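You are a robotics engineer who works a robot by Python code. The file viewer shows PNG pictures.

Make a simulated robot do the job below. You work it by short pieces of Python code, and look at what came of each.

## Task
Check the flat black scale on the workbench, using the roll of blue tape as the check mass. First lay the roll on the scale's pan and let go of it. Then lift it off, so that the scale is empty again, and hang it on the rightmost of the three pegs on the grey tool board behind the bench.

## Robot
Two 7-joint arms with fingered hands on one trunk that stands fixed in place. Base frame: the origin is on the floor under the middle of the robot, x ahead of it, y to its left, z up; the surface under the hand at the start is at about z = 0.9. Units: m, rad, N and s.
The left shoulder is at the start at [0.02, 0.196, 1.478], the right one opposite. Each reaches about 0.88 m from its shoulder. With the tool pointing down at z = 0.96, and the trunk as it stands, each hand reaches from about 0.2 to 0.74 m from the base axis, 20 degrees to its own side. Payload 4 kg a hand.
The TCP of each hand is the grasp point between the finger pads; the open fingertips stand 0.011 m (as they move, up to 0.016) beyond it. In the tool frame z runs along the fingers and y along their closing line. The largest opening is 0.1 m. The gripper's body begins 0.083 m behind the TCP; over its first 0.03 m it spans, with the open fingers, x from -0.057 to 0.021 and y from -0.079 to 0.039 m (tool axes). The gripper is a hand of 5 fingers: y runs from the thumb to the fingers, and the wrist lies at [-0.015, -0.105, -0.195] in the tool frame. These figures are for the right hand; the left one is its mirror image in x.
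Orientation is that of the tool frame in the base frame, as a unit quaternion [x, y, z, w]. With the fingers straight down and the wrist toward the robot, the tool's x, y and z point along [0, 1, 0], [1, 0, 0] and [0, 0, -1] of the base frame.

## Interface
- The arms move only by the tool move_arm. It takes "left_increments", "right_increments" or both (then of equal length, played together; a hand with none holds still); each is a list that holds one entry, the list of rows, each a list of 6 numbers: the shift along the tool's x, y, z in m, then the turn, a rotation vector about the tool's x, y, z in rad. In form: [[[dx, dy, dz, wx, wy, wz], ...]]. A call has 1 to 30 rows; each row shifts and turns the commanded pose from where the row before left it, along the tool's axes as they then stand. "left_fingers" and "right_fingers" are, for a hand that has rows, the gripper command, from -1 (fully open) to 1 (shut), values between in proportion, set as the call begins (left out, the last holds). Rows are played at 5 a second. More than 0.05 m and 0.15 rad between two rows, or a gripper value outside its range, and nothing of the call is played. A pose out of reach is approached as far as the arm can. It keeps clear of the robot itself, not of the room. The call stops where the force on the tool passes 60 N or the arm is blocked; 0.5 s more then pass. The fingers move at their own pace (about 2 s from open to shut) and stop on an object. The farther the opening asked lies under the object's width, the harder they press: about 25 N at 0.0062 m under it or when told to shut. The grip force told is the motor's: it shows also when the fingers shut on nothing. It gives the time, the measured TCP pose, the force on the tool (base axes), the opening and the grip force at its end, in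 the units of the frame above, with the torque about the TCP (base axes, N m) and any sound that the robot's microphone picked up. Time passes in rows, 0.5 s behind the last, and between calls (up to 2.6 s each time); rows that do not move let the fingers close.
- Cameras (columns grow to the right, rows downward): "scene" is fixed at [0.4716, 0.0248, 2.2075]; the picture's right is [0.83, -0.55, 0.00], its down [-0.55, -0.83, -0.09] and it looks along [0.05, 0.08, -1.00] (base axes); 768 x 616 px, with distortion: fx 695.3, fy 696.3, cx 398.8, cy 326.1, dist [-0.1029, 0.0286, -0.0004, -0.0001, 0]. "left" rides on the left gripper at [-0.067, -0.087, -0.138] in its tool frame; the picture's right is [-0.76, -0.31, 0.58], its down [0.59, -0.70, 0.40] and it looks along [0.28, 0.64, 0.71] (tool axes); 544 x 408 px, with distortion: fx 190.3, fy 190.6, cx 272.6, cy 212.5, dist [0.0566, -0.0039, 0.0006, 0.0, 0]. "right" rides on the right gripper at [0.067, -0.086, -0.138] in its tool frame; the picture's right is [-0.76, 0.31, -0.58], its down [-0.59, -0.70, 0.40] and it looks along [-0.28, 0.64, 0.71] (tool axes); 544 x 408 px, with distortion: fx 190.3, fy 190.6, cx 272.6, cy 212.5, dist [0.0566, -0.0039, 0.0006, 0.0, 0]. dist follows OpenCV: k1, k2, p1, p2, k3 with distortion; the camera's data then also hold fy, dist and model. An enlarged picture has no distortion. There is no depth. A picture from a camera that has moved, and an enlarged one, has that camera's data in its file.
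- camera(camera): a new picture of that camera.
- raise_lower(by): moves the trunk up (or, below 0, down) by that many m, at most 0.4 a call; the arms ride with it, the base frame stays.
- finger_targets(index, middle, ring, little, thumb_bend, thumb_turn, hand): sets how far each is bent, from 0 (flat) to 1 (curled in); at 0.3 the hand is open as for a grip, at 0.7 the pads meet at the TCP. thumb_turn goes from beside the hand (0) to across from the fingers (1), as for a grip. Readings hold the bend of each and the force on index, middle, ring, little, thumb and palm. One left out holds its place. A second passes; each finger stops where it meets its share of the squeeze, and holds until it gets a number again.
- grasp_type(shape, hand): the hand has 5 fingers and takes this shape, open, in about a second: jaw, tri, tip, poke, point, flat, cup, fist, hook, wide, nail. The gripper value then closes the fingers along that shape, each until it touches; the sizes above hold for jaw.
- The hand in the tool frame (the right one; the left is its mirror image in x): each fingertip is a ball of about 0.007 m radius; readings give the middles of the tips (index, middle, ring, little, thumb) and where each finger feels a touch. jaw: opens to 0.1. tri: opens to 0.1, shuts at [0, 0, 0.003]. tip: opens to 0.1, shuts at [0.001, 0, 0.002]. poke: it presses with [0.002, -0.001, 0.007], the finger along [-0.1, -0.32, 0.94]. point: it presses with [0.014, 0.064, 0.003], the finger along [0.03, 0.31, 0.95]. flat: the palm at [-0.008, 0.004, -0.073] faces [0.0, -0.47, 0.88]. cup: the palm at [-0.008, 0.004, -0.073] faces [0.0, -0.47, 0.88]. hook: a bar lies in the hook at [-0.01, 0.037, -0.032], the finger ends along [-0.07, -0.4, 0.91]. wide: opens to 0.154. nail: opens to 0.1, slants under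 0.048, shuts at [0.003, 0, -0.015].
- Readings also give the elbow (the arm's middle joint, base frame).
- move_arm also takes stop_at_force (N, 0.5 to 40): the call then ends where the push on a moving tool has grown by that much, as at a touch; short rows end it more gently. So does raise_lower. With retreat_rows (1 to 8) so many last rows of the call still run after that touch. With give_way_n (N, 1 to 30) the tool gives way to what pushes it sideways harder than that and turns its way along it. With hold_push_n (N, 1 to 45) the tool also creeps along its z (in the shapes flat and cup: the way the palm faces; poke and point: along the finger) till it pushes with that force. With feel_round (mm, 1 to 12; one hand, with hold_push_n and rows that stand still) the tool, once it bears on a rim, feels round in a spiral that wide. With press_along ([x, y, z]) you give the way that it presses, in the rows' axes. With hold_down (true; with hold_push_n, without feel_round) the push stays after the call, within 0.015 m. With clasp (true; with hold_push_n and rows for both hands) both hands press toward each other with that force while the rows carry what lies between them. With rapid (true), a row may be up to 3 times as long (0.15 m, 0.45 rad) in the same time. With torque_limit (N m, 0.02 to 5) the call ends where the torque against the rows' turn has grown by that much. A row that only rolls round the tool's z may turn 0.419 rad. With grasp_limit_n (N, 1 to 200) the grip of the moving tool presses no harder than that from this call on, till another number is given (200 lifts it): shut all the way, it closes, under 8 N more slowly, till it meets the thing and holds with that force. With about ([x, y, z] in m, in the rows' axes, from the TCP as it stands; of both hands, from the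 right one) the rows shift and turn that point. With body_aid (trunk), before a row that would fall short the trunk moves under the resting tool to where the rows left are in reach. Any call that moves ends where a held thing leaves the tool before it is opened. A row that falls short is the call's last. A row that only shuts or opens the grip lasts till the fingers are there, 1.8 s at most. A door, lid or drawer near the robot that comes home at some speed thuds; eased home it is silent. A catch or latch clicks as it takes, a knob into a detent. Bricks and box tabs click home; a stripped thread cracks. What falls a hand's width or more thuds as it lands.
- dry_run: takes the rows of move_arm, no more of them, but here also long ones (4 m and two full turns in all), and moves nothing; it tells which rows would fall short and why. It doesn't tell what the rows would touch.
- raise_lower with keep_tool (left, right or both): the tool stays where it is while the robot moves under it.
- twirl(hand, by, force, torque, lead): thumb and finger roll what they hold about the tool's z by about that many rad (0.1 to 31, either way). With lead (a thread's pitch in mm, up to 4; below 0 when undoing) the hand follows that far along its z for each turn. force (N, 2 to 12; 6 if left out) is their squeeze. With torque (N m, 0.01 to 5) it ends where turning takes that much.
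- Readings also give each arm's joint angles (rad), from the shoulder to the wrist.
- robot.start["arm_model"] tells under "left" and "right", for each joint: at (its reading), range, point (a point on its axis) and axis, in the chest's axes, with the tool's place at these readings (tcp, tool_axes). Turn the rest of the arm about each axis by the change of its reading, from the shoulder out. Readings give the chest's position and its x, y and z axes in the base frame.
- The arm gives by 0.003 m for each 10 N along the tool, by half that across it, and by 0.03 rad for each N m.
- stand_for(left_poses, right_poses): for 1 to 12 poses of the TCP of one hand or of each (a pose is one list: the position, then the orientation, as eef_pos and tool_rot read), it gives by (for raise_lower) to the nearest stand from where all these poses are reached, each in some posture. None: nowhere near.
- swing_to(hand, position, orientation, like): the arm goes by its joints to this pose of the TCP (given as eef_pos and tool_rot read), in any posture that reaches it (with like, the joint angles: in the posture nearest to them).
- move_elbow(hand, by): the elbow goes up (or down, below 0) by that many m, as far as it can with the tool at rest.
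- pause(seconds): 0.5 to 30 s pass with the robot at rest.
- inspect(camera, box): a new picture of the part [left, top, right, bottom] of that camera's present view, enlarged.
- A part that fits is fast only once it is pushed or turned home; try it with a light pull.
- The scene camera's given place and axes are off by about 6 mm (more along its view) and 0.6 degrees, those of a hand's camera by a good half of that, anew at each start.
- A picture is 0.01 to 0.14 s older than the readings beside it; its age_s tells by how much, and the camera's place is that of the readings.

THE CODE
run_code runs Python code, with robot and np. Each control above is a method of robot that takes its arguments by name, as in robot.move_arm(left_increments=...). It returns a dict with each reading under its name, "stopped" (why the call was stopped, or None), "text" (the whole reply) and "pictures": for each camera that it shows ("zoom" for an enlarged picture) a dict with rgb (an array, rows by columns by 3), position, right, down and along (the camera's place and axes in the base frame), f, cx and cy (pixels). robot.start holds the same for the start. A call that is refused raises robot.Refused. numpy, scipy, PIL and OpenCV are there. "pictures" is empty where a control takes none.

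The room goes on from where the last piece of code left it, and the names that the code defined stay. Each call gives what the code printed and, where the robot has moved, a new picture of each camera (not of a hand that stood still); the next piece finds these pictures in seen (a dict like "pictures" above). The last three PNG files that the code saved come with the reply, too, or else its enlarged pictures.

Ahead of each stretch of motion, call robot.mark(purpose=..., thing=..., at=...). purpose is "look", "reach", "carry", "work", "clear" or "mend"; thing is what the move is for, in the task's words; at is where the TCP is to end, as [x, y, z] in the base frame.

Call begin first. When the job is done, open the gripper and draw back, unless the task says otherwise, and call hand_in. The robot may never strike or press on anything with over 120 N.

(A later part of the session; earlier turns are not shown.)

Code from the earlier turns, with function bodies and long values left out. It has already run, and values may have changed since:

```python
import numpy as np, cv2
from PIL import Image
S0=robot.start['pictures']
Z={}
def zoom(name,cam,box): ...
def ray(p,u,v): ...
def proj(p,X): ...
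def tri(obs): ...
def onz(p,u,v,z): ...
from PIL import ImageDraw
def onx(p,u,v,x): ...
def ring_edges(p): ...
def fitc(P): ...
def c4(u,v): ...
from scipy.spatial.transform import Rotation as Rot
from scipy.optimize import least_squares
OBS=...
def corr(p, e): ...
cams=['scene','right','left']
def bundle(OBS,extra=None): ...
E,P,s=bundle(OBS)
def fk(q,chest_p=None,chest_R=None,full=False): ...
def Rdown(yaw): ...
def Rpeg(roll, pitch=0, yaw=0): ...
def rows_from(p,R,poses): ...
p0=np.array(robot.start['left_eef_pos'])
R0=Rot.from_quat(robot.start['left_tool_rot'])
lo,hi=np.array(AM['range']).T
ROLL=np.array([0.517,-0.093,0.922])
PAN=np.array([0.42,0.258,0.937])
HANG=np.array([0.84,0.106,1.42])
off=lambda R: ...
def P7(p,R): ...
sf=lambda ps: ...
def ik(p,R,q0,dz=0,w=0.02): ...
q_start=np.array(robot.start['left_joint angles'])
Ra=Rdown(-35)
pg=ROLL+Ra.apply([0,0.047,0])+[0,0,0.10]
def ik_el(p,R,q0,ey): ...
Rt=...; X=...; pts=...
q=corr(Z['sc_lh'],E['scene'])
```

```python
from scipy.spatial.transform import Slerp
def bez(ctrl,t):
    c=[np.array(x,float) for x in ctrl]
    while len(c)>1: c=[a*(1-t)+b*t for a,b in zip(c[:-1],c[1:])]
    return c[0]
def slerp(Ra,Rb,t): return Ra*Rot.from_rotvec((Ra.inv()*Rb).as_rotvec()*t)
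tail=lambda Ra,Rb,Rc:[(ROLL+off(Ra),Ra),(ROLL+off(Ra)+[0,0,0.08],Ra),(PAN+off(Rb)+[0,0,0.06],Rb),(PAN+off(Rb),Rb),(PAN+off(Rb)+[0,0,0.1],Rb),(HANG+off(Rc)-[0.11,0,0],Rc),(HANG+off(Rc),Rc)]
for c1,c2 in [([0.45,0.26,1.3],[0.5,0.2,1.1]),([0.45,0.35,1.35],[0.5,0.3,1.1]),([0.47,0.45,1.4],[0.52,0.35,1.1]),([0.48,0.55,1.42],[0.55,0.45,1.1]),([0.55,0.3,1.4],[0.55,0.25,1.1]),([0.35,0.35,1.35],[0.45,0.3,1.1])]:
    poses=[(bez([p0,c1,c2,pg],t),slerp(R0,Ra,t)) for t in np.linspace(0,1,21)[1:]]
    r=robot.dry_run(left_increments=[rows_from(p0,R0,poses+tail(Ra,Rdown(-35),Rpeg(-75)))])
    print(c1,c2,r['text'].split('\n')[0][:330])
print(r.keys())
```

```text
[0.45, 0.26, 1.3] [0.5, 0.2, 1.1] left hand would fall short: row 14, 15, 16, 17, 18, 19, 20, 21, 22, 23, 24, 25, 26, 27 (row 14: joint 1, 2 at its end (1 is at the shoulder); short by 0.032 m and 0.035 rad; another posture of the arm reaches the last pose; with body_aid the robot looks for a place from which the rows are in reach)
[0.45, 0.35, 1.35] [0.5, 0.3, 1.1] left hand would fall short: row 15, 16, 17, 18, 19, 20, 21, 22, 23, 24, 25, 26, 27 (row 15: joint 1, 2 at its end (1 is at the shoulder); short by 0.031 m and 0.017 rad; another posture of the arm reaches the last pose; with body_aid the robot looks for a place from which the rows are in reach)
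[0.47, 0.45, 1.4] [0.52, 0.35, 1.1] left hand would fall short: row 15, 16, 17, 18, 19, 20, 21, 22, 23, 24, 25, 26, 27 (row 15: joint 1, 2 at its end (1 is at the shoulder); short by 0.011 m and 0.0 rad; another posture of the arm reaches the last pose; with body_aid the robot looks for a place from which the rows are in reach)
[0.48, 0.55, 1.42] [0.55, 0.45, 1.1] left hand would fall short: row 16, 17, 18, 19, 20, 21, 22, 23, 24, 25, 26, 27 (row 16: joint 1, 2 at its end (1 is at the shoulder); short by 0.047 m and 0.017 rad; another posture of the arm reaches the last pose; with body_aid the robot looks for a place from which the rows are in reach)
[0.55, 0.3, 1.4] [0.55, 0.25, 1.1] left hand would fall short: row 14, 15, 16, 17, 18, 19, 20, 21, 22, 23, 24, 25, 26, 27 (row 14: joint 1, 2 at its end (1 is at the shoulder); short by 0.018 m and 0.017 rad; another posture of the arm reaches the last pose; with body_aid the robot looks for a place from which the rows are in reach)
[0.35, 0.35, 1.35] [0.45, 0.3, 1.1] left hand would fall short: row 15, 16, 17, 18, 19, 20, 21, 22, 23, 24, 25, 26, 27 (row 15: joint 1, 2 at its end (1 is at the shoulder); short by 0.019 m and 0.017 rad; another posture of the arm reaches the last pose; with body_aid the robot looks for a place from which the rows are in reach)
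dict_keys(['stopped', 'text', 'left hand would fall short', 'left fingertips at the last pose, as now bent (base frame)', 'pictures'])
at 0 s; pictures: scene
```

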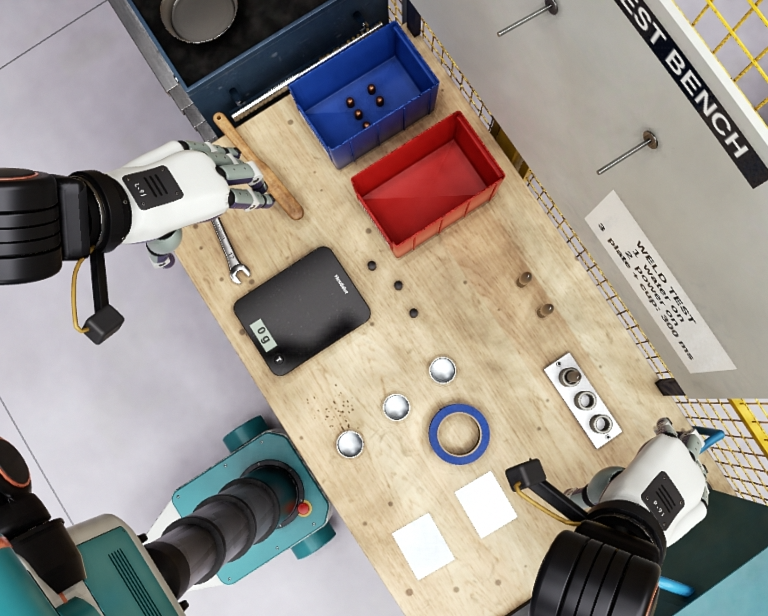

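```python
def show(r,keys=('stopped','time_s','left_eef_pos','left_tool_rot','left_ft_force','left_moment','left_grip_width','left_grip_force','left_finger forces','left_fingertips','left_joint angles','left_elbow')):
    for k in keys: print(k,r.get(k))
Ra=Rdown(-35); pg=ROLL+Ra.apply([0,0.047,0])+[0,0,0.10]
robot.mark(purpose='reach',thing='roll of blue tape',at=[float(x) for x in pg])
try:
    r=robot.swing_to(hand='left',position=[float(x) for x in pg],orientation=[float(x) for x in Ra.as_quat()],like=[0.92,0.11,-1.33,1.19,0.58,-0.87,0.55])
    print(r['text'])
except robot.Refused as e: print('refused',e)
```

```text
time_s: 4.6
left_eef_pos: [0.5563, -0.1193, 1.0212]
left_tool_rot: [0.888, 0.46, 0.0, 0.0]
left_ft_force: [-0.2, 0.6, -0.2]
left_moment: [-0.03, 0.01, 0.01]
left_grip_width: 0.0997
left_grip_force: 0.1
left_shape: jaw
left_bend: [0.3, 0.3, 0.3, 0.3, 0.3, 0.98]
left_finger forces: [0.0, 0.0, 0.0, 0.0, 0.1, 0.0]
left_fingertips: [[-0.0065, 0.0551, 0.0003], [0.0122, 0.0572, 0.0038], [0.0277, 0.0577, 0.0006], [0.0433, 0.0547, -0.0204], [0.0001, -0.058, 0.0033]]
left_joint angles: [0.906, 0.119, -1.318, 1.194, 0.583, -0.883, 0.541]
left_elbow: [0.2964, 0.2083, 1.2699]
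right_eef_pos: [0.6124, -0.1467, 1.546]
right_tool_rot: [0.707, 0.707, 0.0, 0.0]
right_ft_force: [-0.6, -0.4, -0.3]
right_moment: [-0.02, 0.01, 0.01]
right_grip_width: 0.0998
right_grip_force: 0.2
right_shape: jaw
right_bend: [0.3, 0.3, 0.3, 0.3, 0.3, 0.98]
right_finger forces: [0.1, 0.0, 0.1, 0.0, 0.1, 0.0]
right_fingertips: [[0.0056, 0.0539, 0.0003], [-0.0108, 0.0571, 0.004], [-0.0273, 0.0569, -0.0001], [-0.0429, 0.0528, -0.0214], [0.0, -0.0579, 0.0027]]
right_joint angles: [2.046, 0.581, -1.532, 1.346, -1.698, 1.484, -2.374]
right_elbow: [0.2902, -0.3585, 1.6134]
trunk travel left (down, up): [-0.675, 0.072]
chest position: [0.0003, -0.0005, 1.4771]
chest axes: [[1.0, 0.0001, -0.0016], [-0.0001, 1.0, 0.0], [0.0016, 0.0, 1.0]]
at 5 s; pictures: scene, left
```

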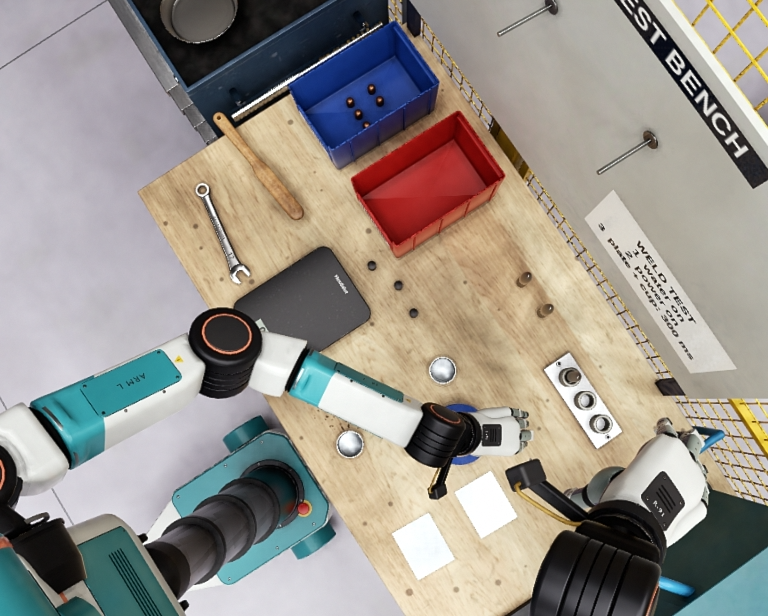

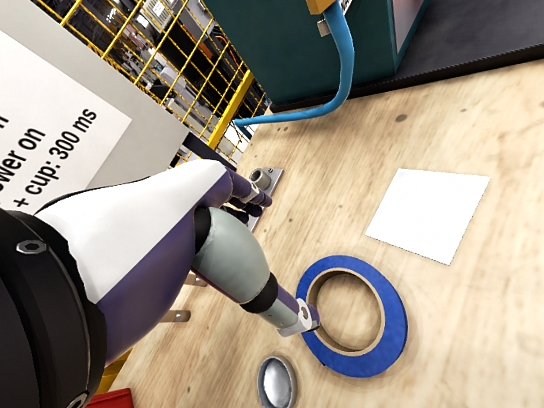

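```python
S1=dict(seen); L1=r
def patches(cam,pic,pts,tag,h=24,cols=4):
    tiles=[];out={}
    for n,X in pts.items():
        u,v=proj(corr(pic,E[cam]),X)[0];H,W=pic['rgb'].shape[:2]
        u=int(np.clip(u,h,W-h));v=int(np.clip(v,h,H-h))
        q=robot.inspect(camera=cam,box=[u-h,v-h,u+h,v+h])['pictures']['zoom']
        uu,vv=proj(corr(q,E[cam]),X)[0].round().astype(int)
        im=Image.fromarray(q['rgb']).crop((uu-150,vv-150,uu+150,vv+150)); ImageDraw.Draw(im).text((3,3),n,fill=(255,0,0))
        out[n]=(q,uu-150-300*(len(tiles)%cols),vv-150-300*(len(tiles)//cols)); tiles.append(np.array(im))
    while len(tiles)%cols: tiles.append(np.zeros((300,300,3),np.uint8))
    Image.fromarray(np.vstack([np.hstack(tiles[i:i+cols]) for i in range(0,len(tiles),cols)])).save(f'{tag}.png'); return out
F1=patches('left',S1['left'],{n:P[n] for n in ['papA','papB','signBR','plateB']},'m1')
zoom('l1_roll','left',[285,245,420,385]);
zoom('r1_hand','right',[40,250,240,400]);
```

```text
l1_roll {'position': array([ 0.4465, -0.1254,  1.1595]), 'right': array([-0.6868, -0.4421, -0.5768]), 'down': array([-0.2372,  0.8865, -0.3972]), 'along': array([ 0.6871, -0.1359, -0.7137]), 'f': 582.2, 'cx': 35.3, 'cy': -95.9, 'age_s': 0.045, 'rgb': (410, 544, 3)}
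r1_hand {'position': array([ 0.5263, -0.0808,  1.683 ]), 'right': array([ 0.3068, -0.758 ,  0.5756]), 'down': array([-0.7035, -0.588 , -0.3993]), 'along': array([ 0.641 , -0.2824, -0.7136]), 'f': 543.3, 'cx': 626.8, 'cy': -99.6, 'age_s': 0.042, 'rgb': (410, 544, 3)}
at 5 s; pictures: m1.png, l1_roll.png, r1_hand.png
```

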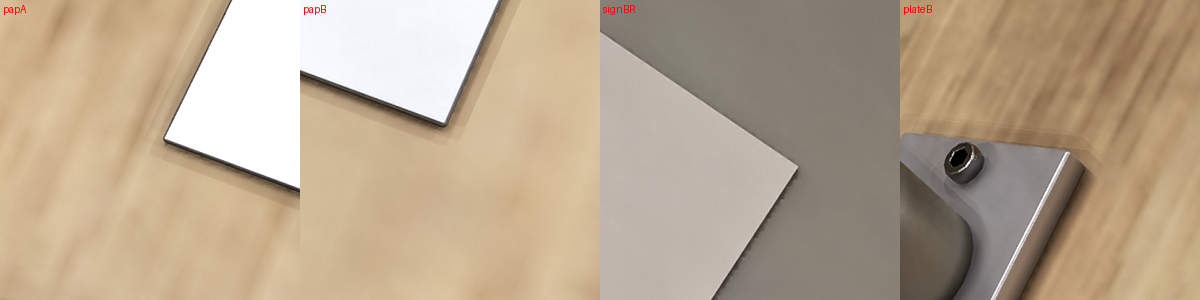

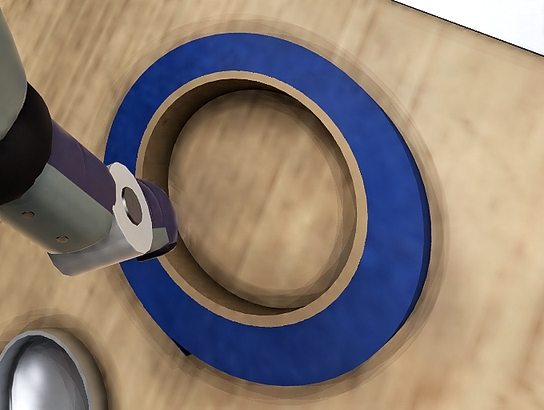

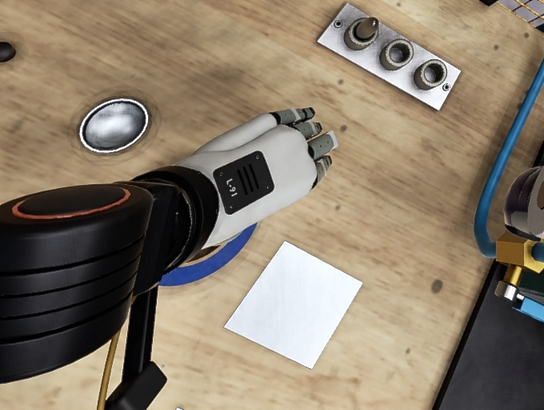

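```python
for n,(u,v) in {'papA':(165,139),'papB':(445,123),'signBR':(797.5,167),'plateB':(1068.5,152)}.items():
    q,u0,v0=F1[n]; OBS.append(('left',q,n,u+u0,v+v0))
def robust_circle(Pts,r0=None):
    c=Pts[:,:2].mean(0); x=np.r_[c,np.linalg.norm(Pts[:,:2]-c,axis=1).mean()]
    for sc in [0.002,0.0005,0.0002]:
        x=least_squares(lambda x:np.linalg.norm(Pts[:,:2]-x[:2],axis=1)-x[2],x,loss='cauchy',f_scale=sc).x
    return x
def blue_edges(p):
    rgb=p['rgb'].astype(int)
    m=((rgb[...,2]-rgb[...,0]>40)&(rgb[...,2]>70)&(rgb[...,1]>rgb[...,0])).astype(np.uint8)
    m=cv2.morphologyEx(m,cv2.MORPH_OPEN,np.ones((3,3),np.uint8))
    cs,h=cv2.findContours(m,cv2.RETR_LIST,cv2.CHAIN_APPROX_NONE)
    return np.vstack([c[:,0] for c in cs if len(c)>100]).astype(float)
p=Z['l1_roll'];ed=blue_edges(p)
W=np.array([onz(p,u,v,0.93) for u,v in ed]); c=robust_circle(W)[:2]; rr=np.linalg.norm(W[:,:2]-c,axis=1)
ci=robust_circle(W[rr<0.049]);co=robust_circle(W[rr>0.049]);print(ci,co)
OBS.append(('left',p,'roll',*proj(p,[ci[0],ci[1],0.93])[0]))
E,P,s=bundle(OBS)
pc=corr(p,E['left']); W=np.array([onz(pc,u,v,P['roll'][2]) for u,v in ed]);print(robust_circle(W[rr<0.049]),robust_circle(W[rr>0.049]))
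p1=np.array(L1['left_eef_pos']);R1=Rot.from_quat(L1['left_tool_rot'])
for yb,ra in [(-35,-75),(-20,-75),(-35,-60),(-35,-90),(-50,-75)]:
    print(yb,ra,robot.dry_run(left_increments=[rows_from(p1,R1,tail(Ra,Rdown(yb),Rpeg(ra)))])['text'].split('\n')[0])
```

```text
[ 0.5158 -0.0962  0.0409] [ 0.5153 -0.0964  0.0549]
cost 19.514505101994274 149
scene [ 0.0066  0.004  -0.0058  0.007  -0.0106 -0.0008]
right [ 0.0023  0.0002 -0.0008  0.0015 -0.0017 -0.0055]
left [ 0.0008  0.0008  0.0032 -0.0014  0.0001 -0.0021]
T [0.3121 0.2037 0.9204] [0.0017 0.0014 0.0058]
ball2 [0.5767 0.1988 0.9154] [0.0017 0.0014 0.0023]
ball3 [0.5718 0.139  0.9154] [0.0017 0.0014 0.0023]
cup1 [0.557  0.019  0.9136] [0.0016 0.0014 0.0024]
cup2 [0.4474 0.0088 0.9123] [0.0015 0.0013 0.0028]
dispA [0.3244 0.288  0.919 ] [0.0018 0.0017 0.0067]
dispB [0.3234 0.2295 0.9122] [0.0017 0.0014 0.0061]
dispC [0.2997 0.2297 0.911 ] [0.0017 0.0014 0.0064]
dispD [0.2995 0.2896 0.9127] [0.0018 0.0017 0.0073]
logo [0.4876 0.2589 0.9183] [0.0018 0.0016 0.0049]
papA [ 0.5301 -0.1864  0.8997] [0.0014 0.0014 0.0021]
papB [ 0.4508 -0.1822  0.8997] [0.0013 0.0013 0.0021]
pegbase [0.87   0.1063 1.4477] [0.0018 0.0018 0.0019]
pegtip [0.7935 0.1062 1.4561] [0.0017 0.0017 0.0019]
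plateA [ 0.7177 -0.0848  0.9061] [0.0016 0.0017 0.0021]
plateB [ 0.7178 -0.2626  0.906 ] [0.0016 0.0017 0.002 ]
roll [ 0.5179 -0.0957  0.9232] [0.0014 0.0014 0.0021]
signBL [0.8721 0.096  1.1178] [0.0018 0.0018 0.002 ]
signBR [ 0.8722 -0.2033  1.1177] [0.0017 0.0019 0.002 ]
signTL [0.8721 0.096  1.278 ] [0.0018 0.0018 0.0019]
signTR [ 0.8722 -0.2032  1.2781] [0.0017 0.0018 0.0019]
[ 0.518  -0.0958  0.0416] [ 0.5175 -0.096   0.0558]
-35 -75 every row is in reach
-20 -75 every row is in reach
-35 -60 every row is in reach
-35 -90 every row is in reach
-50 -75 every row is in reach
at 5 s; pictures: scene
```

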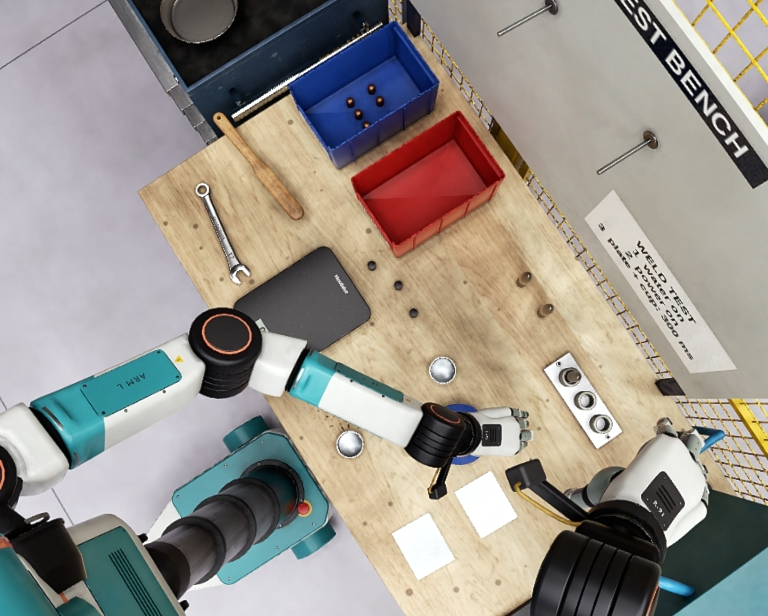

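```python
def pose(r): return np.array(r['left_eef_pos']),Rot.from_quat(r['left_tool_rot'])
ease=lambda n:[(1-np.cos(np.pi*i/n))/2 for i in range(1,n+1)]
CMD=[pg.copy(),Ra]
def play(poses,**kw):
    global LAST,CMD
    rows=rows_from(CMD[0],CMD[1],poses); A=np.array(rows)
    assert np.linalg.norm(A[:,:3],axis=1).max()<0.05 and np.linalg.norm(A[:,3:],axis=1).max()<0.15,(np.linalg.norm(A[:,:3],axis=1).max(),np.linalg.norm(A[:,3:],axis=1).max())
    LAST=robot.move_arm(left_increments=[rows],**kw)
    CMD=list(pose(LAST)) if LAST['stopped'] else [np.array(poses[-1][0]),poses[-1][1]]
    show(LAST); 
    for line in LAST['text'].split('\n'):
        if any(w in line for w in ['sound','touch','short','heard']): print('>>',line)
    return LAST
def mark(purpose,thing,at): robot.mark(purpose=purpose,thing=thing,at=[round(float(x),4) for x in at])
CEN=np.array([0.004,-0.047,0.0])   # the roll's axis in the tool frame
grasp=np.array([0.5179,-0.0958,0.918])-Ra.apply(CEN); print(grasp)
mark('reach','roll of blue tape',grasp)
a=CMD[0]
r=play([(bez([a,[grasp[0],grasp[1],0.97],grasp],t),Ra) for t in ease(8)],left_fingers=0.1)
```

```text
[ 0.5541 -0.126   0.918 ]
stopped None
time_s 6.7
left_eef_pos [0.5549, -0.127, 0.9169]
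left_tool_rot [0.888, 0.46, 0.0, 0.001]
left_ft_force [0.2, 0.6, 0.3]
left_moment [0.01, 0.03, -0.03]
left_grip_width 0.0447
left_grip_force 0.0
left_finger forces [0.1, 0.0, 0.0, 0.0, 0.0, 0.1]
left_fingertips [[-0.0059, 0.0276, 0.004], [0.0115, 0.029, 0.0045], [0.0267, 0.0296, 0.0006], [0.0437, 0.0331, -0.0131], [0.0004, -0.0298, 0.0031]]
left_joint angles [0.848, -0.049, -1.443, 0.745, 0.63, -0.553, 0.482]
left_elbow [0.2786, 0.1476, 1.2553]
at 7 s; pictures: scene, left
```

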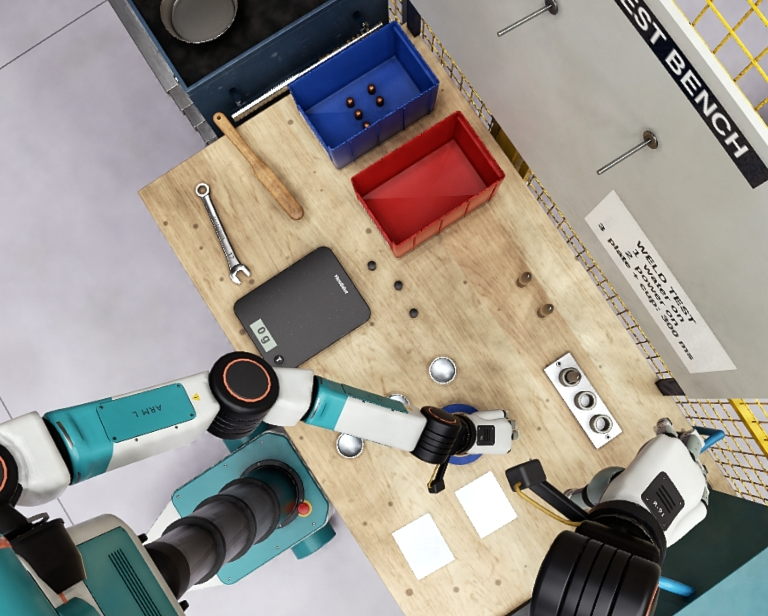

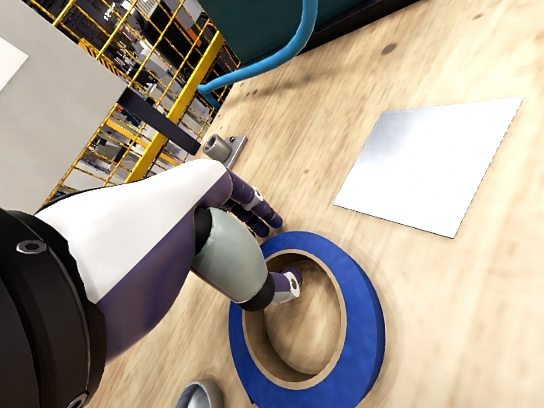

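```python
S2=dict(seen);L2=LAST
p=zoom('l2_roll','left',[215,180,400,408])
F2=patches('left',S2['left'],{n:P[n] for n in ['papA','papB','plateB']},'m2')
def fit_ring3d(pc,ed,c0,n0,R_in=0.0416,R_out=0.0558):
    n0=np.array(n0,float);a=np.cross(n0,[0.3,0.5,0.7]);a/=np.linalg.norm(a);b=np.cross(n0,a)
    D=np.array([ray(pc,u,v)[1] for u,v in ed]);o=pc['position']
    def f(x):
        n=n0+a*x[3]+b*x[4];n/=np.linalg.norm(n)
        X=o+D*(((x[:3]-o)@n)/(D@n))[:,None];r=np.linalg.norm(X-x[:3],axis=1)
        return np.where(abs(r-R_in)<abs(r-R_out),r-R_in,r-R_out)
    x=np.r_[c0,0,0]
    for sc in [0.003,0.001,0.0004,0.0002]: x=least_squares(f,x,loss='cauchy',f_scale=sc,x_scale=[.001]*3+[.02]*2).x
    n=n0+a*x[3]+b*x[4];return x[:3],n/np.linalg.norm(n),np.mean(abs(f(x))<0.0005)
c,n,g=fit_ring3d(corr(p,E['left']),blue_edges(p),P['roll'],[0,0,1]);pt,Rt=pose(LAST)
print(c,n,g,'in tool',Rt.inv().apply(c-pt),Rt.inv().apply(n))
```

```text
l2_roll {'position': array([ 0.4462, -0.1325,  1.0546]), 'right': array([-0.6868, -0.4417, -0.5772]), 'down': array([-0.2355,  0.8865, -0.3983]), 'along': array([ 0.6876, -0.1377, -0.7129]), 'f': 358.2, 'cx': 208.8, 'cy': 60.8, 'age_s': 0.042, 'rgb': (410, 544, 3)}
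[ 0.5187 -0.0964  0.9235] [0.0133 0.0008 0.9999] 0.5391591096455071 in tool [ 0.0041 -0.0472 -0.0067] [ 0.0074  0.0122 -0.9999]
at 7 s; pictures: l2_roll.png, m2.png
```

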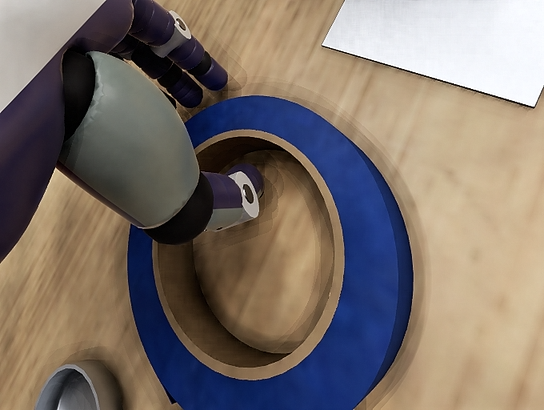

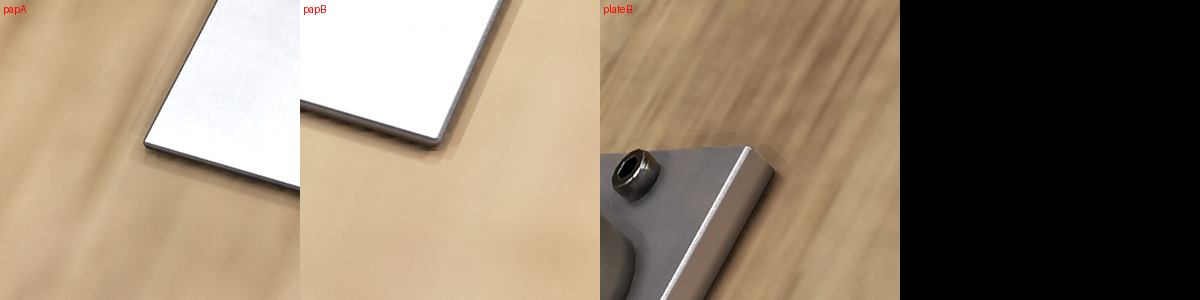

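```python
mark('reach','roll of blue tape',grasp)
r=play([(CMD[0],CMD[1])],left_fingers=1.0)
print(r['text'])
for n,(u,v) in {'papA':(146,142),'papB':(438,138),'plateB':(748.5,147)}.items():
    q,u0,v0=F2[n]; OBS.append(('left',q,n,u+u0,v+v0))
def extra(P,E):
    zs=[P[k][2] for k in ['dispA','dispB','dispC','dispD','logo']]
    return [(z-np.mean(zs))/0.0004 for z in zs]
E,P,s=bundle(OBS,extra)
q=corr(Z['sc_scale'],E['scene']);zs=P['logo'][2]
for nm,uv in [('left',(285,158)),('far',(583,181)),('right',(485,462)),('near',(187,440))]: print(nm,onz(q,*uv,zs))
```

```text
stopped None
time_s 8.8
left_eef_pos [0.555, -0.1268, 0.9166]
left_tool_rot [0.887, 0.462, 0.0, -0.001]
left_ft_force [0.6, 0.0, 0.5]
left_moment [-0.05, -0.04, -0.03]
left_grip_width 0.0123
left_grip_force 25.5
left_finger forces [8.8, 4.3, 1.2, 0.1, 14.4, 0.0]
left_fingertips [[-0.0048, 0.0135, 0.003], [0.0104, 0.0129, 0.0036], [0.0276, 0.0065, -0.0002], [0.0426, 0.0087, -0.0115], [-0.0007, -0.0135, 0.0024]]
left_joint angles [0.848, -0.047, -1.443, 0.745, 0.63, -0.553, 0.48]
left_elbow [0.277, 0.1558, 1.2529]
>> left_touch: [[-0.0067, 0.0079, 0.003], [0.0107, 0.0081, 0.0047], [0.0251, 0.0026, -0.0001], -, [0.0005, -0.0085, 0.0021]]
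time_s: 8.8
left_eef_pos: [0.555, -0.1268, 0.9166]
left_tool_rot: [0.887, 0.462, 0.0, -0.001]
left_ft_force: [0.6, 0.0, 0.5]
left_mean force: [-0.16, 0.07, 0.14]
left_moment: [-0.05, -0.04, -0.03]
left_grip_width: 0.0123
left_grip_force: 25.5
left_shape: jaw
left_bend: [0.66, 0.66, 0.7, 0.7, 0.65, 1.0]
left_finger forces: [8.8, 4.3, 1.2, 0.1, 14.4, 0.0]
left_fingertips: [[-0.0048, 0.0135, 0.003], [0.0104, 0.0129, 0.0036], [0.0276, 0.0065, -0.0002], [0.0426, 0.0087, -0.0115], [-0.0007, -0.0135, 0.0024]]
left_touch: [[-0.0067, 0.0079, 0.003], [0.0107, 0.0081, 0.0047], [0.0251, 0.0026, -0.0001], -, [0.0005, -0.0085, 0.0021]]
left_joint angles: [0.848, -0.047, -1.443, 0.745, 0.63, -0.553, 0.48]
left_elbow: [0.277, 0.1558, 1.2529]
right_eef_pos: [0.6126, -0.1468, 1.5459]
right_tool_rot: [0.707, 0.707, 0.0, 0.0]
right_ft_force: [0.6, -1.0, 0.3]
right_mean force: [0.04, 0.1, -0.16]
right_moment: [-0.03, 0.0, 0.02]
right_grip_width: 0.0998
right_grip_force: 0.1
right_shape: jaw
right_bend: [0.3, 0.3, 0.3, 0.3, 0.3, 0.98]
right_finger forces: [0.0, 0.0, 0.0, 0.1, 0.0, 0.0]
right_fingertips: [[0.0056, 0.0539, 0.0003], [-0.0108, 0.0571, 0.004], [-0.0273, 0.0569, -0.0001], [-0.0429, 0.0528, -0.0214], [0.0, -0.0579, 0.0027]]
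right_joint angles: [2.044, 0.583, -1.532, 1.349, -1.698, 1.484, -2.374]
right_elbow: [0.2922, -0.3626, 1.6142]
left joints allow a turn about the tool's z of: [0.175, -0.873]
trunk travel left (down, up): [-0.675, 0.072]
chest position: [0.0018, 0.0002, 1.4784]
chest axes: [[1.0, 0.0001, -0.0016], [-0.0001, 1.0, 0.0001], [0.0016, -0.0001, 1.0]]
cost 40.201606782244575 160
scene [ 0.0048  0.0039 -0.0069  0.0096 -0.0093  0.0026]
right [ 0.0016 -0.0004 -0.0024  0.0022 -0.0004 -0.0013]
left [-0.0007  0.0044  0.0025  0.0048 -0.0026 -0.0008]
T [0.3143 0.2074 0.922 ] [0.0014 0.0012 0.0056]
ball2 [0.5787 0.2016 0.9171] [0.0015 0.0013 0.0021]
ball3 [0.5736 0.1418 0.9171] [0.0014 0.0013 0.0021]
cup1 [0.5584 0.0218 0.9149] [0.0013 0.0013 0.0022]
cup2 [0.4488 0.0121 0.9131] [0.0012 0.0011 0.0026]
dispA [0.3266 0.2921 0.917 ] [0.0015 0.0012 0.0035]
dispB [0.3258 0.2327 0.917 ] [0.0015 0.0011 0.0035]
dispC [0.3023 0.2328 0.917 ] [0.0014 0.0011 0.0035]
dispD [0.3022 0.2927 0.917 ] [0.0015 0.0012 0.0036]
logo [0.4901 0.2624 0.917 ] [0.0016 0.0013 0.0035]
papA [ 0.5307 -0.1835  0.9009] [0.0012 0.0012 0.0019]
papB [ 0.4517 -0.1789  0.9011] [0.0011 0.0011 0.0019]
pegbase [0.8706 0.1071 1.4498] [0.0015 0.0018 0.0018]
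pegtip [0.7941 0.1073 1.4579] [0.0014 0.0017 0.0018]
plateA [ 0.7187 -0.0825  0.9082] [0.0013 0.0015 0.0019]
plateB [ 0.718  -0.2603  0.9081] [0.0013 0.0015 0.0018]
roll [ 0.5188 -0.0928  0.9241] [0.0012 0.0012 0.002 ]
signBL [0.8731 0.0973 1.1203] [0.0015 0.0018 0.0019]
signBR [ 0.8719 -0.2015  1.1201] [0.0013 0.0018 0.0018]
signTL [0.873  0.0972 1.2802] [0.0014 0.0018 0.0018]
signTR [ 0.8717 -0.2022  1.2803] [0.0014 0.0018 0.0018]
left [0.3996 0.3475 0.917 ]
far [0.5093 0.2616 0.917 ]
right [0.4003 0.177  0.917 ]
near [0.2913 0.2615 0.917 ]
at 9 s; pictures: scene, left
```

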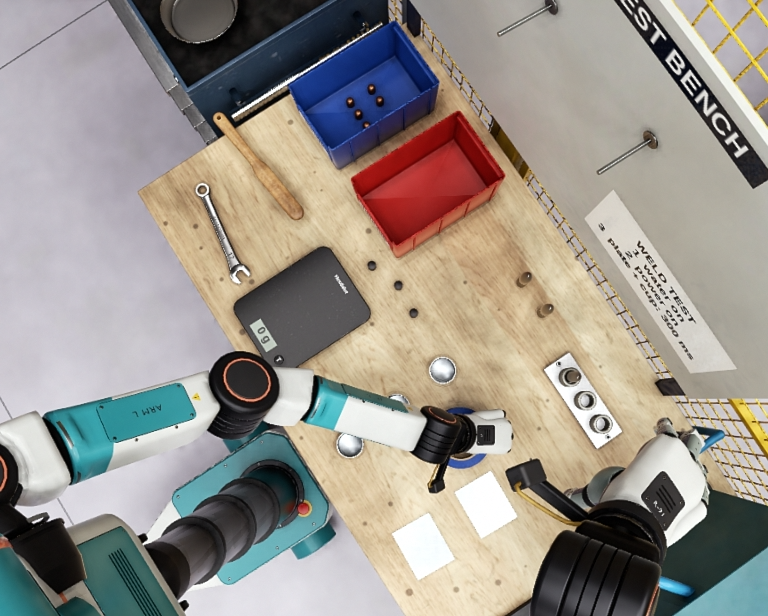

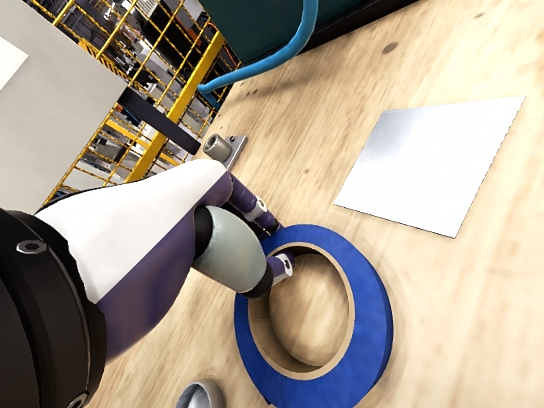

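```python
E_L=np.array([0.0008,0.0008,0.0032,-0.0014,0.0001,-0.0021])
def roll_in_tool(name,r,box=[215,180,410,408],c0=[0.0,-0.047,-0.007]):
    p=robot.inspect(camera='left',box=box)['pictures']['zoom'];Z[name]=p;pt,Rt=pose(r)
    c,n,g=fit_ring3d(corr(p,E_L),blue_edges(p),pt+Rt.apply(c0),Rt.apply([0,0,-1]))
    ct,nt=Rt.inv().apply(c-pt),Rt.inv().apply(n);print(name,'top centre',c,'n',n,'fit',round(g,2),'| tool',ct,nt);return ct,nt
ct,nt=roll_in_tool('l3',LAST)
Rb=Rdown(-45); PANXY=np.array([0.412,0.262]); ZPAN=0.917
place=np.r_[PANXY-Rb.apply([ct[0],ct[1],0])[:2],ZPAN+0.0175]; print(place)
a=CMD[0].copy(); b=place+[0,0,0.014]
ts=ease(20)
poses=[(bez([a,a+[0,0,0.075],a+[0,0.02,0.10],b+[0,-0.02,0.08],b+[0,0,0.055],b],t),slerp(Ra,Rb,t)) for t in ts]
print(np.array([x[0] for x in poses]).round(3))
d=robot.dry_run(left_increments=[rows_from(*CMD,poses)]);print(d['text'].split('\n')[0])
if 'every row' in d['text']:
    mark('carry','roll of blue tape',place)
    r=play(poses)
    ct,nt=roll_in_tool('l4',LAST)
```

```text
l3 top centre [ 0.5167 -0.1031  0.9234] n [0.0215 0.0021 0.9998] fit 0.62 | tool [-0.0025 -0.045  -0.0067] [ 0.015   0.0147 -0.9998]
[0.4456 0.232  0.9345]
[[ 0.554 -0.126  0.92 ]
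 [ 0.554 -0.126  0.927]
 [ 0.554 -0.125  0.937]
 [ 0.553 -0.122  0.95 ]
 [ 0.551 -0.115  0.963]
 [ 0.547 -0.1    0.977]
 [ 0.54  -0.076  0.989]
 [ 0.529 -0.041  0.999]
 [ 0.516  0.003  1.006]
 [ 0.5    0.053  1.01 ]
 [ 0.484  0.103  1.01 ]
 [ 0.47   0.147  1.007]
 [ 0.46   0.182  1.001]
 [ 0.452  0.206  0.992]
 [ 0.448  0.221  0.982]
 [ 0.446  0.228  0.972]
 [ 0.446  0.231  0.963]
 [ 0.446  0.232  0.955]
 [ 0.446  0.232  0.95 ]
 [ 0.446  0.232  0.948]]
every row is in reach
Traceback (most recent call last):
  File "code22", line 17, in <module>
    r=play(poses)
  File "code19", line 8, in play
    assert np.linalg.norm(A[:,:3],axis=1).max()<0.05 and np.linalg.norm(A[:,3:],axis=1).max()<0.15,(np.linalg.norm(A[:,:3],axis=1).max(),np.linalg.norm(A[:,3:],axis=1).max())
           ^^^^^^^^^^^^^^^^^^^^^^^^^^^^^^^^^^^^^^^^^^^^^^^^^^^^^^^^^^^^^^^^^^^^^^^^^^^^^^^^^^^^^^^
AssertionError: (np.float64(0.05233476509408394), np.float64(0.013651482392739958))
at 9 s; pictures: scene, 132_zoom.png
```

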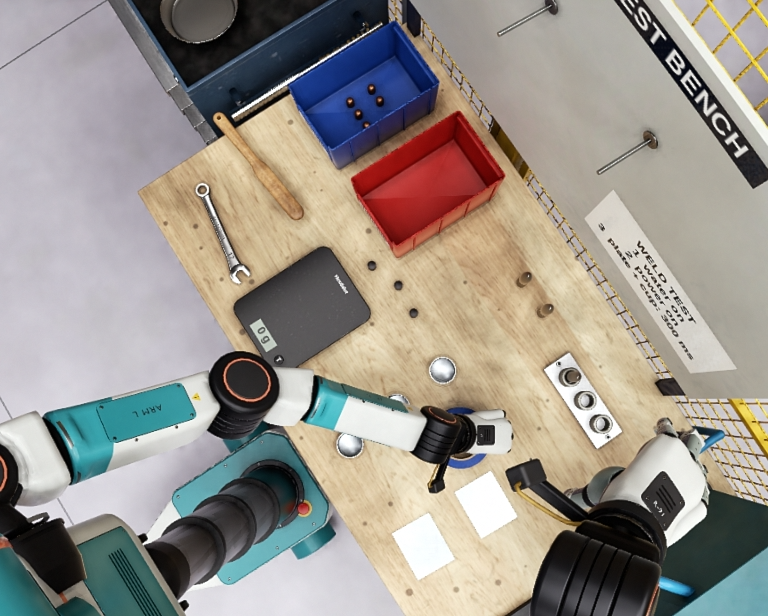

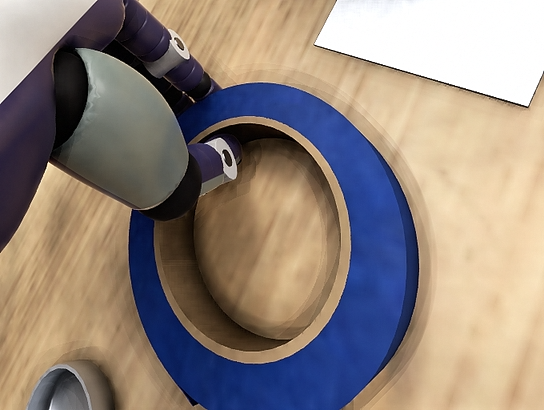

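```python
poses=[(bez([a,a+[0,0,0.075],a+[0,0.02,0.10],b+[0,-0.02,0.08],b+[0,0,0.055],b],t),slerp(Ra,Rb,t)) for t in ease(22)]
mark('carry','roll of blue tape',place)
r=play(poses)
ct,nt=roll_in_tool('l4',LAST)
```

```text
stopped None
time_s 13.6
left_eef_pos [0.4457, 0.2326, 0.9471]
left_tool_rot [0.924, 0.383, -0.001, -0.001]
left_ft_force [0.4, -0.4, -2.5]
left_moment [-0.09, 0.0, -0.04]
left_grip_width 0.006
left_grip_force 24.9
left_finger forces [15.3, 7.0, 1.9, 0.1, 24.0, 0.0]
left_fingertips [[-0.0054, 0.0104, 0.0028], [0.0099, 0.0109, 0.0044], [0.0269, 0.0062, 0.0003], [0.0423, 0.0082, -0.0124], [0.0002, -0.0149, 0.0032]]
left_joint angles [0.845, 0.993, -1.602, 1.58, 1.192, -0.312, -0.115]
left_elbow [0.1768, 0.4665, 1.3349]
>> left_touch: [[-0.0063, 0.0056, 0.0031], [0.0102, 0.007, 0.0046], [0.0247, 0.0013, -0.0003], -, [0.0001, -0.0104, 0.0034]]
l4 top centre [0.4126 0.2659 0.9512] n [-0.0201  0.0523  0.9984] fit 0.69 | tool [ 0.0002 -0.047  -0.004 ] [ 0.0217 -0.0538 -0.9983]
at 14 s; pictures: scene, left, 136_zoom.png
```

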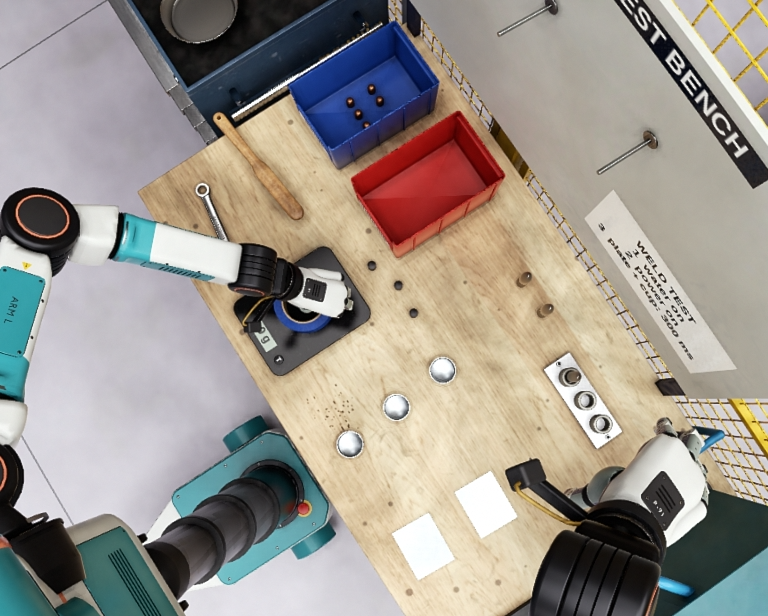

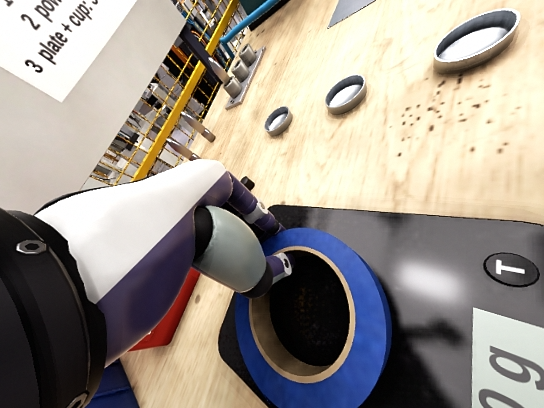

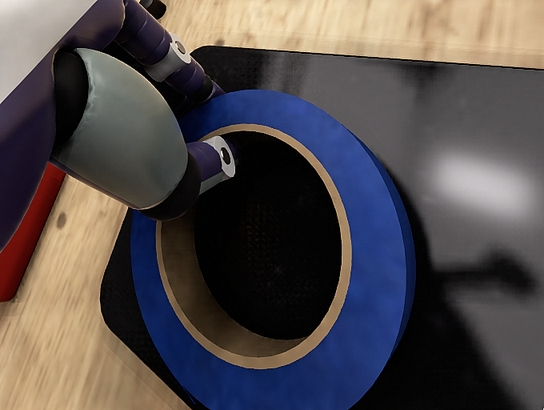

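```python
S4=dict(seen)
p=zoom('l4_disp','left',[440,235,544,345])
pc=corr(p,E_L)
print(proj(pc,P['dispB']),proj(pc,P['T']))
```

```text
l4_disp {'position': array([0.3384, 0.2463, 1.0855]), 'right': array([-0.7535, -0.3189, -0.5749]), 'down': array([-0.0826,  0.9135, -0.3984]), 'along': array([ 0.6523, -0.2527, -0.7146]), 'f': 747.4, 'cx': -504.7, 'cy': -80.6, 'age_s': 0.025, 'rgb': (410, 544, 3)}
[[224.4917 284.9083]] [[353.3414 133.3751]]
at 14 s; pictures: l4_disp.png
```

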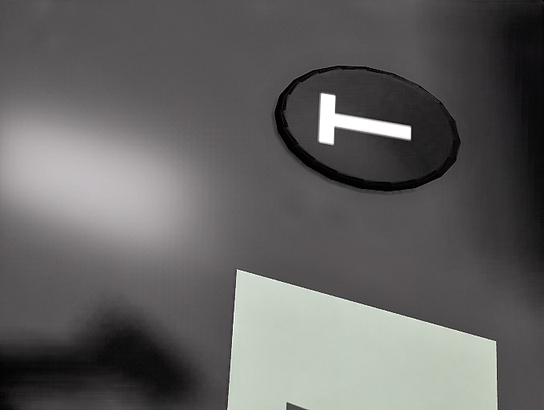

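```python
OBS+=[('left',Z['l4_disp'],'dispB',237,269),('left',Z['l4_disp'],'dispC',496.5,341)]
import io,contextlib
with contextlib.redirect_stdout(io.StringIO()): E,P,s=bundle(OBS,extra)
print(s.cost,E,P['dispB'],P['dispC'],P['papA'],P['pegtip'])
ZPAN=P['dispB'][2]-0.0003
a=CMD[0].copy(); ztouch=ZPAN+0.0175
zt=ztouch+0.001   # commanded; the arm sits about 1 mm under its command
print('goal',zt)
mark('carry','roll of blue tape',[a[0],a[1],zt])
n=max(3,int(np.ceil((a[2]-zt)/0.003)))
r=play([(np.r_[a[:2],a[2]+(zt-a[2])*i/n],Rb) for i in range(1,n+1)],stop_at_force=3)
ct,nt=roll_in_tool('l5',LAST)
```

```text
41.35407890312811 {'scene': array([ 0.0045,  0.0031, -0.0071,  0.0096, -0.009 ,  0.002 ]), 'right': array([ 0.0013, -0.001 , -0.0023,  0.0029, -0.0004, -0.0017]), 'left': array([-0.0012,  0.0048,  0.0031,  0.0048, -0.0027, -0.0015])} [0.3264 0.2335 0.9161] [0.3024 0.2336 0.9162] [ 0.5315 -0.1831  0.9006] [0.7947 0.1083 1.4576]
goal 0.9343100374722597
stopped stopped in row 5 (left hand): the force on the tool changed by as much as was asked; the commanded pose now lies on the row's line, as far along as the tool got
time_s 15.4
left_eef_pos [0.4464, 0.2321, 0.9361]
left_tool_rot [0.924, 0.382, -0.003, -0.002]
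left_ft_force [0.3, -0.7, 0.1]
left_moment [0.06, 0.03, -0.01]
left_grip_width 0.0059
left_grip_force 24.9
left_finger forces [15.5, 6.7, 1.9, 0.0, 23.7, 0.0]
left_fingertips [[-0.0054, 0.0104, 0.0028], [0.0099, 0.0109, 0.0044], [0.0269, 0.0062, 0.0003], [0.0423, 0.0082, -0.0124], [0.0002, -0.0149, 0.0032]]
left_joint angles [0.86, 0.97, -1.646, 1.541, 1.21, -0.281, -0.124]
left_elbow [0.1863, 0.464, 1.3324]
>> left_touch: [[-0.0059, 0.0073, 0.0025], [0.01, 0.0075, 0.0043], [0.0239, 0.0018, -0.0001], -, [-0.0006, -0.0097, 0.0028]]
l5 top centre [0.4125 0.2646 0.9415] n [0.0129 0.0024 0.9999] fit 0.74 | tool [-0.0011 -0.047  -0.0051] [ 0.0068  0.0014 -1.    ]
at 15 s; pictures: scene, left, 140_zoom.png
```

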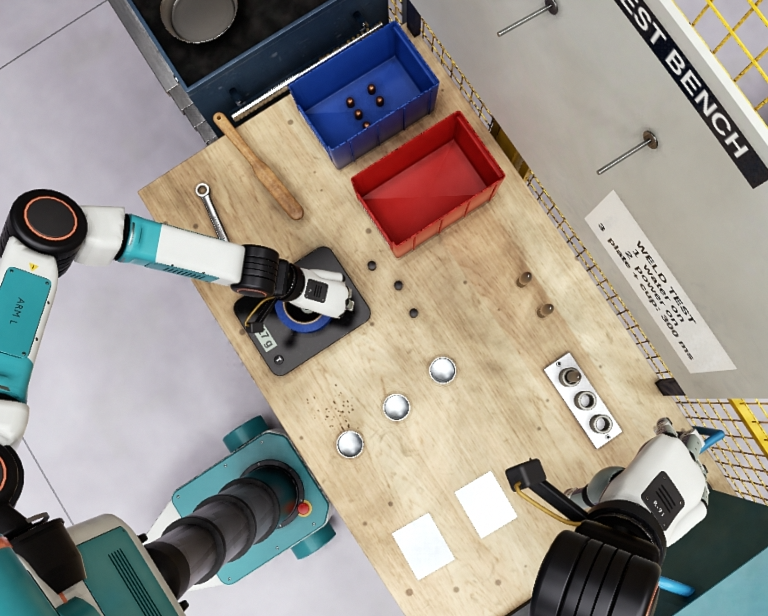

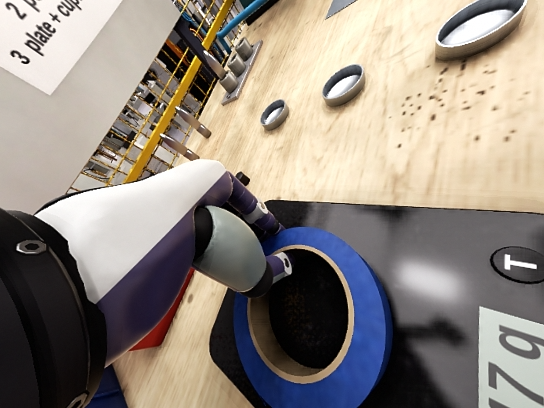

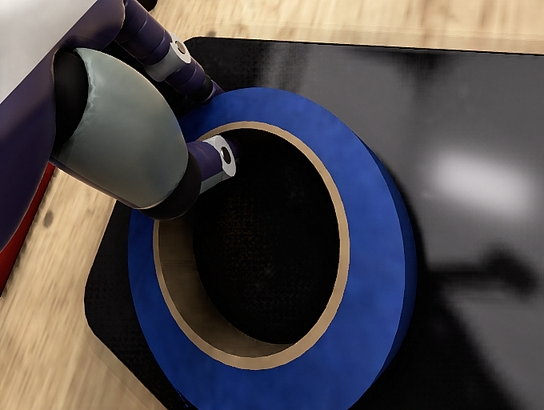

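```python
a=CMD[0].copy();Rc_=CMD[1]; up=a+[0,0,0.05]
mark('clear','roll of blue tape',up)
r=play([(a,Rc_)]*4+[(a+(up-a)*t,Rc_) for t in ease(5)],left_fingers=0.1)
r=robot.pause(seconds=1.0); show(r)
zoom('l6_disp','left',[400,260,544,408]); zoom('sc6','scene',[222,235,382,385])
```

```text
stopped None
time_s 18.8
left_eef_pos [0.4462, 0.2305, 0.9848]
left_tool_rot [0.924, 0.383, -0.001, 0.0]
left_ft_force [0.1, -1.0, -0.2]
left_moment [-0.01, 0.01, 0.03]
left_grip_width 0.045
left_grip_force 0.0
left_finger forces [0.0, 0.1, 0.1, 0.0, 0.0, 0.1]
left_fingertips [[-0.0061, 0.0303, 0.0034], [0.0111, 0.0297, 0.0042], [0.0278, 0.0297, 0.0], [0.0426, 0.0322, -0.0123], [0.0, -0.0313, 0.0035]]
left_joint angles [0.902, 1.056, -1.593, 1.691, 1.154, -0.384, -0.044]
left_elbow [0.1733, 0.4796, 1.3587]
stopped None
time_s 19.8
left_eef_pos [0.4464, 0.2307, 0.9846]
left_tool_rot [0.924, 0.383, -0.001, 0.0]
left_ft_force [-0.7, 0.2, -0.2]
left_moment [-0.01, -0.02, -0.04]
left_grip_width 0.045
left_grip_force 0.1
left_finger forces [0.1, 0.1, 0.1, 0.0, 0.1, 0.1]
left_fingertips [[-0.0061, 0.0303, 0.0034], [0.0111, 0.0297, 0.0042], [0.0278, 0.0297, 0.0], [0.0426, 0.0322, -0.0123], [0.0, -0.0313, 0.0035]]
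left_joint angles [0.902, 1.054, -1.593, 1.689, 1.155, -0.384, -0.045]
left_elbow [0.1733, 0.4796, 1.3587]
l6_disp {'position': array([0.3385, 0.2444, 1.123 ]), 'right': array([-0.7537, -0.3178, -0.5752]), 'down': array([-0.0814,  0.9137, -0.3981]), 'along': array([ 0.6521, -0.2532, -0.7146]), 'f': 560.5, 'cx': -242.4, 'cy': -128.0, 'age_s': 0.039, 'rgb': (410, 544, 3)}
sc6 {'position': array([0.4716, 0.0248, 2.2075]), 'right': array([ 0.8347, -0.5507,  0.    ]), 'down': array([-0.5483, -0.8311, -0.0925]), 'along': array([ 0.0509,  0.0772, -0.9957]), 'f': 2829.5, 'cx': 780.8, 'cy': 373.1, 'age_s': 0.015, 'rgb': (614, 768, 3)}
at 20 s; pictures: scene, left, l6_disp.png, sc6.png
```

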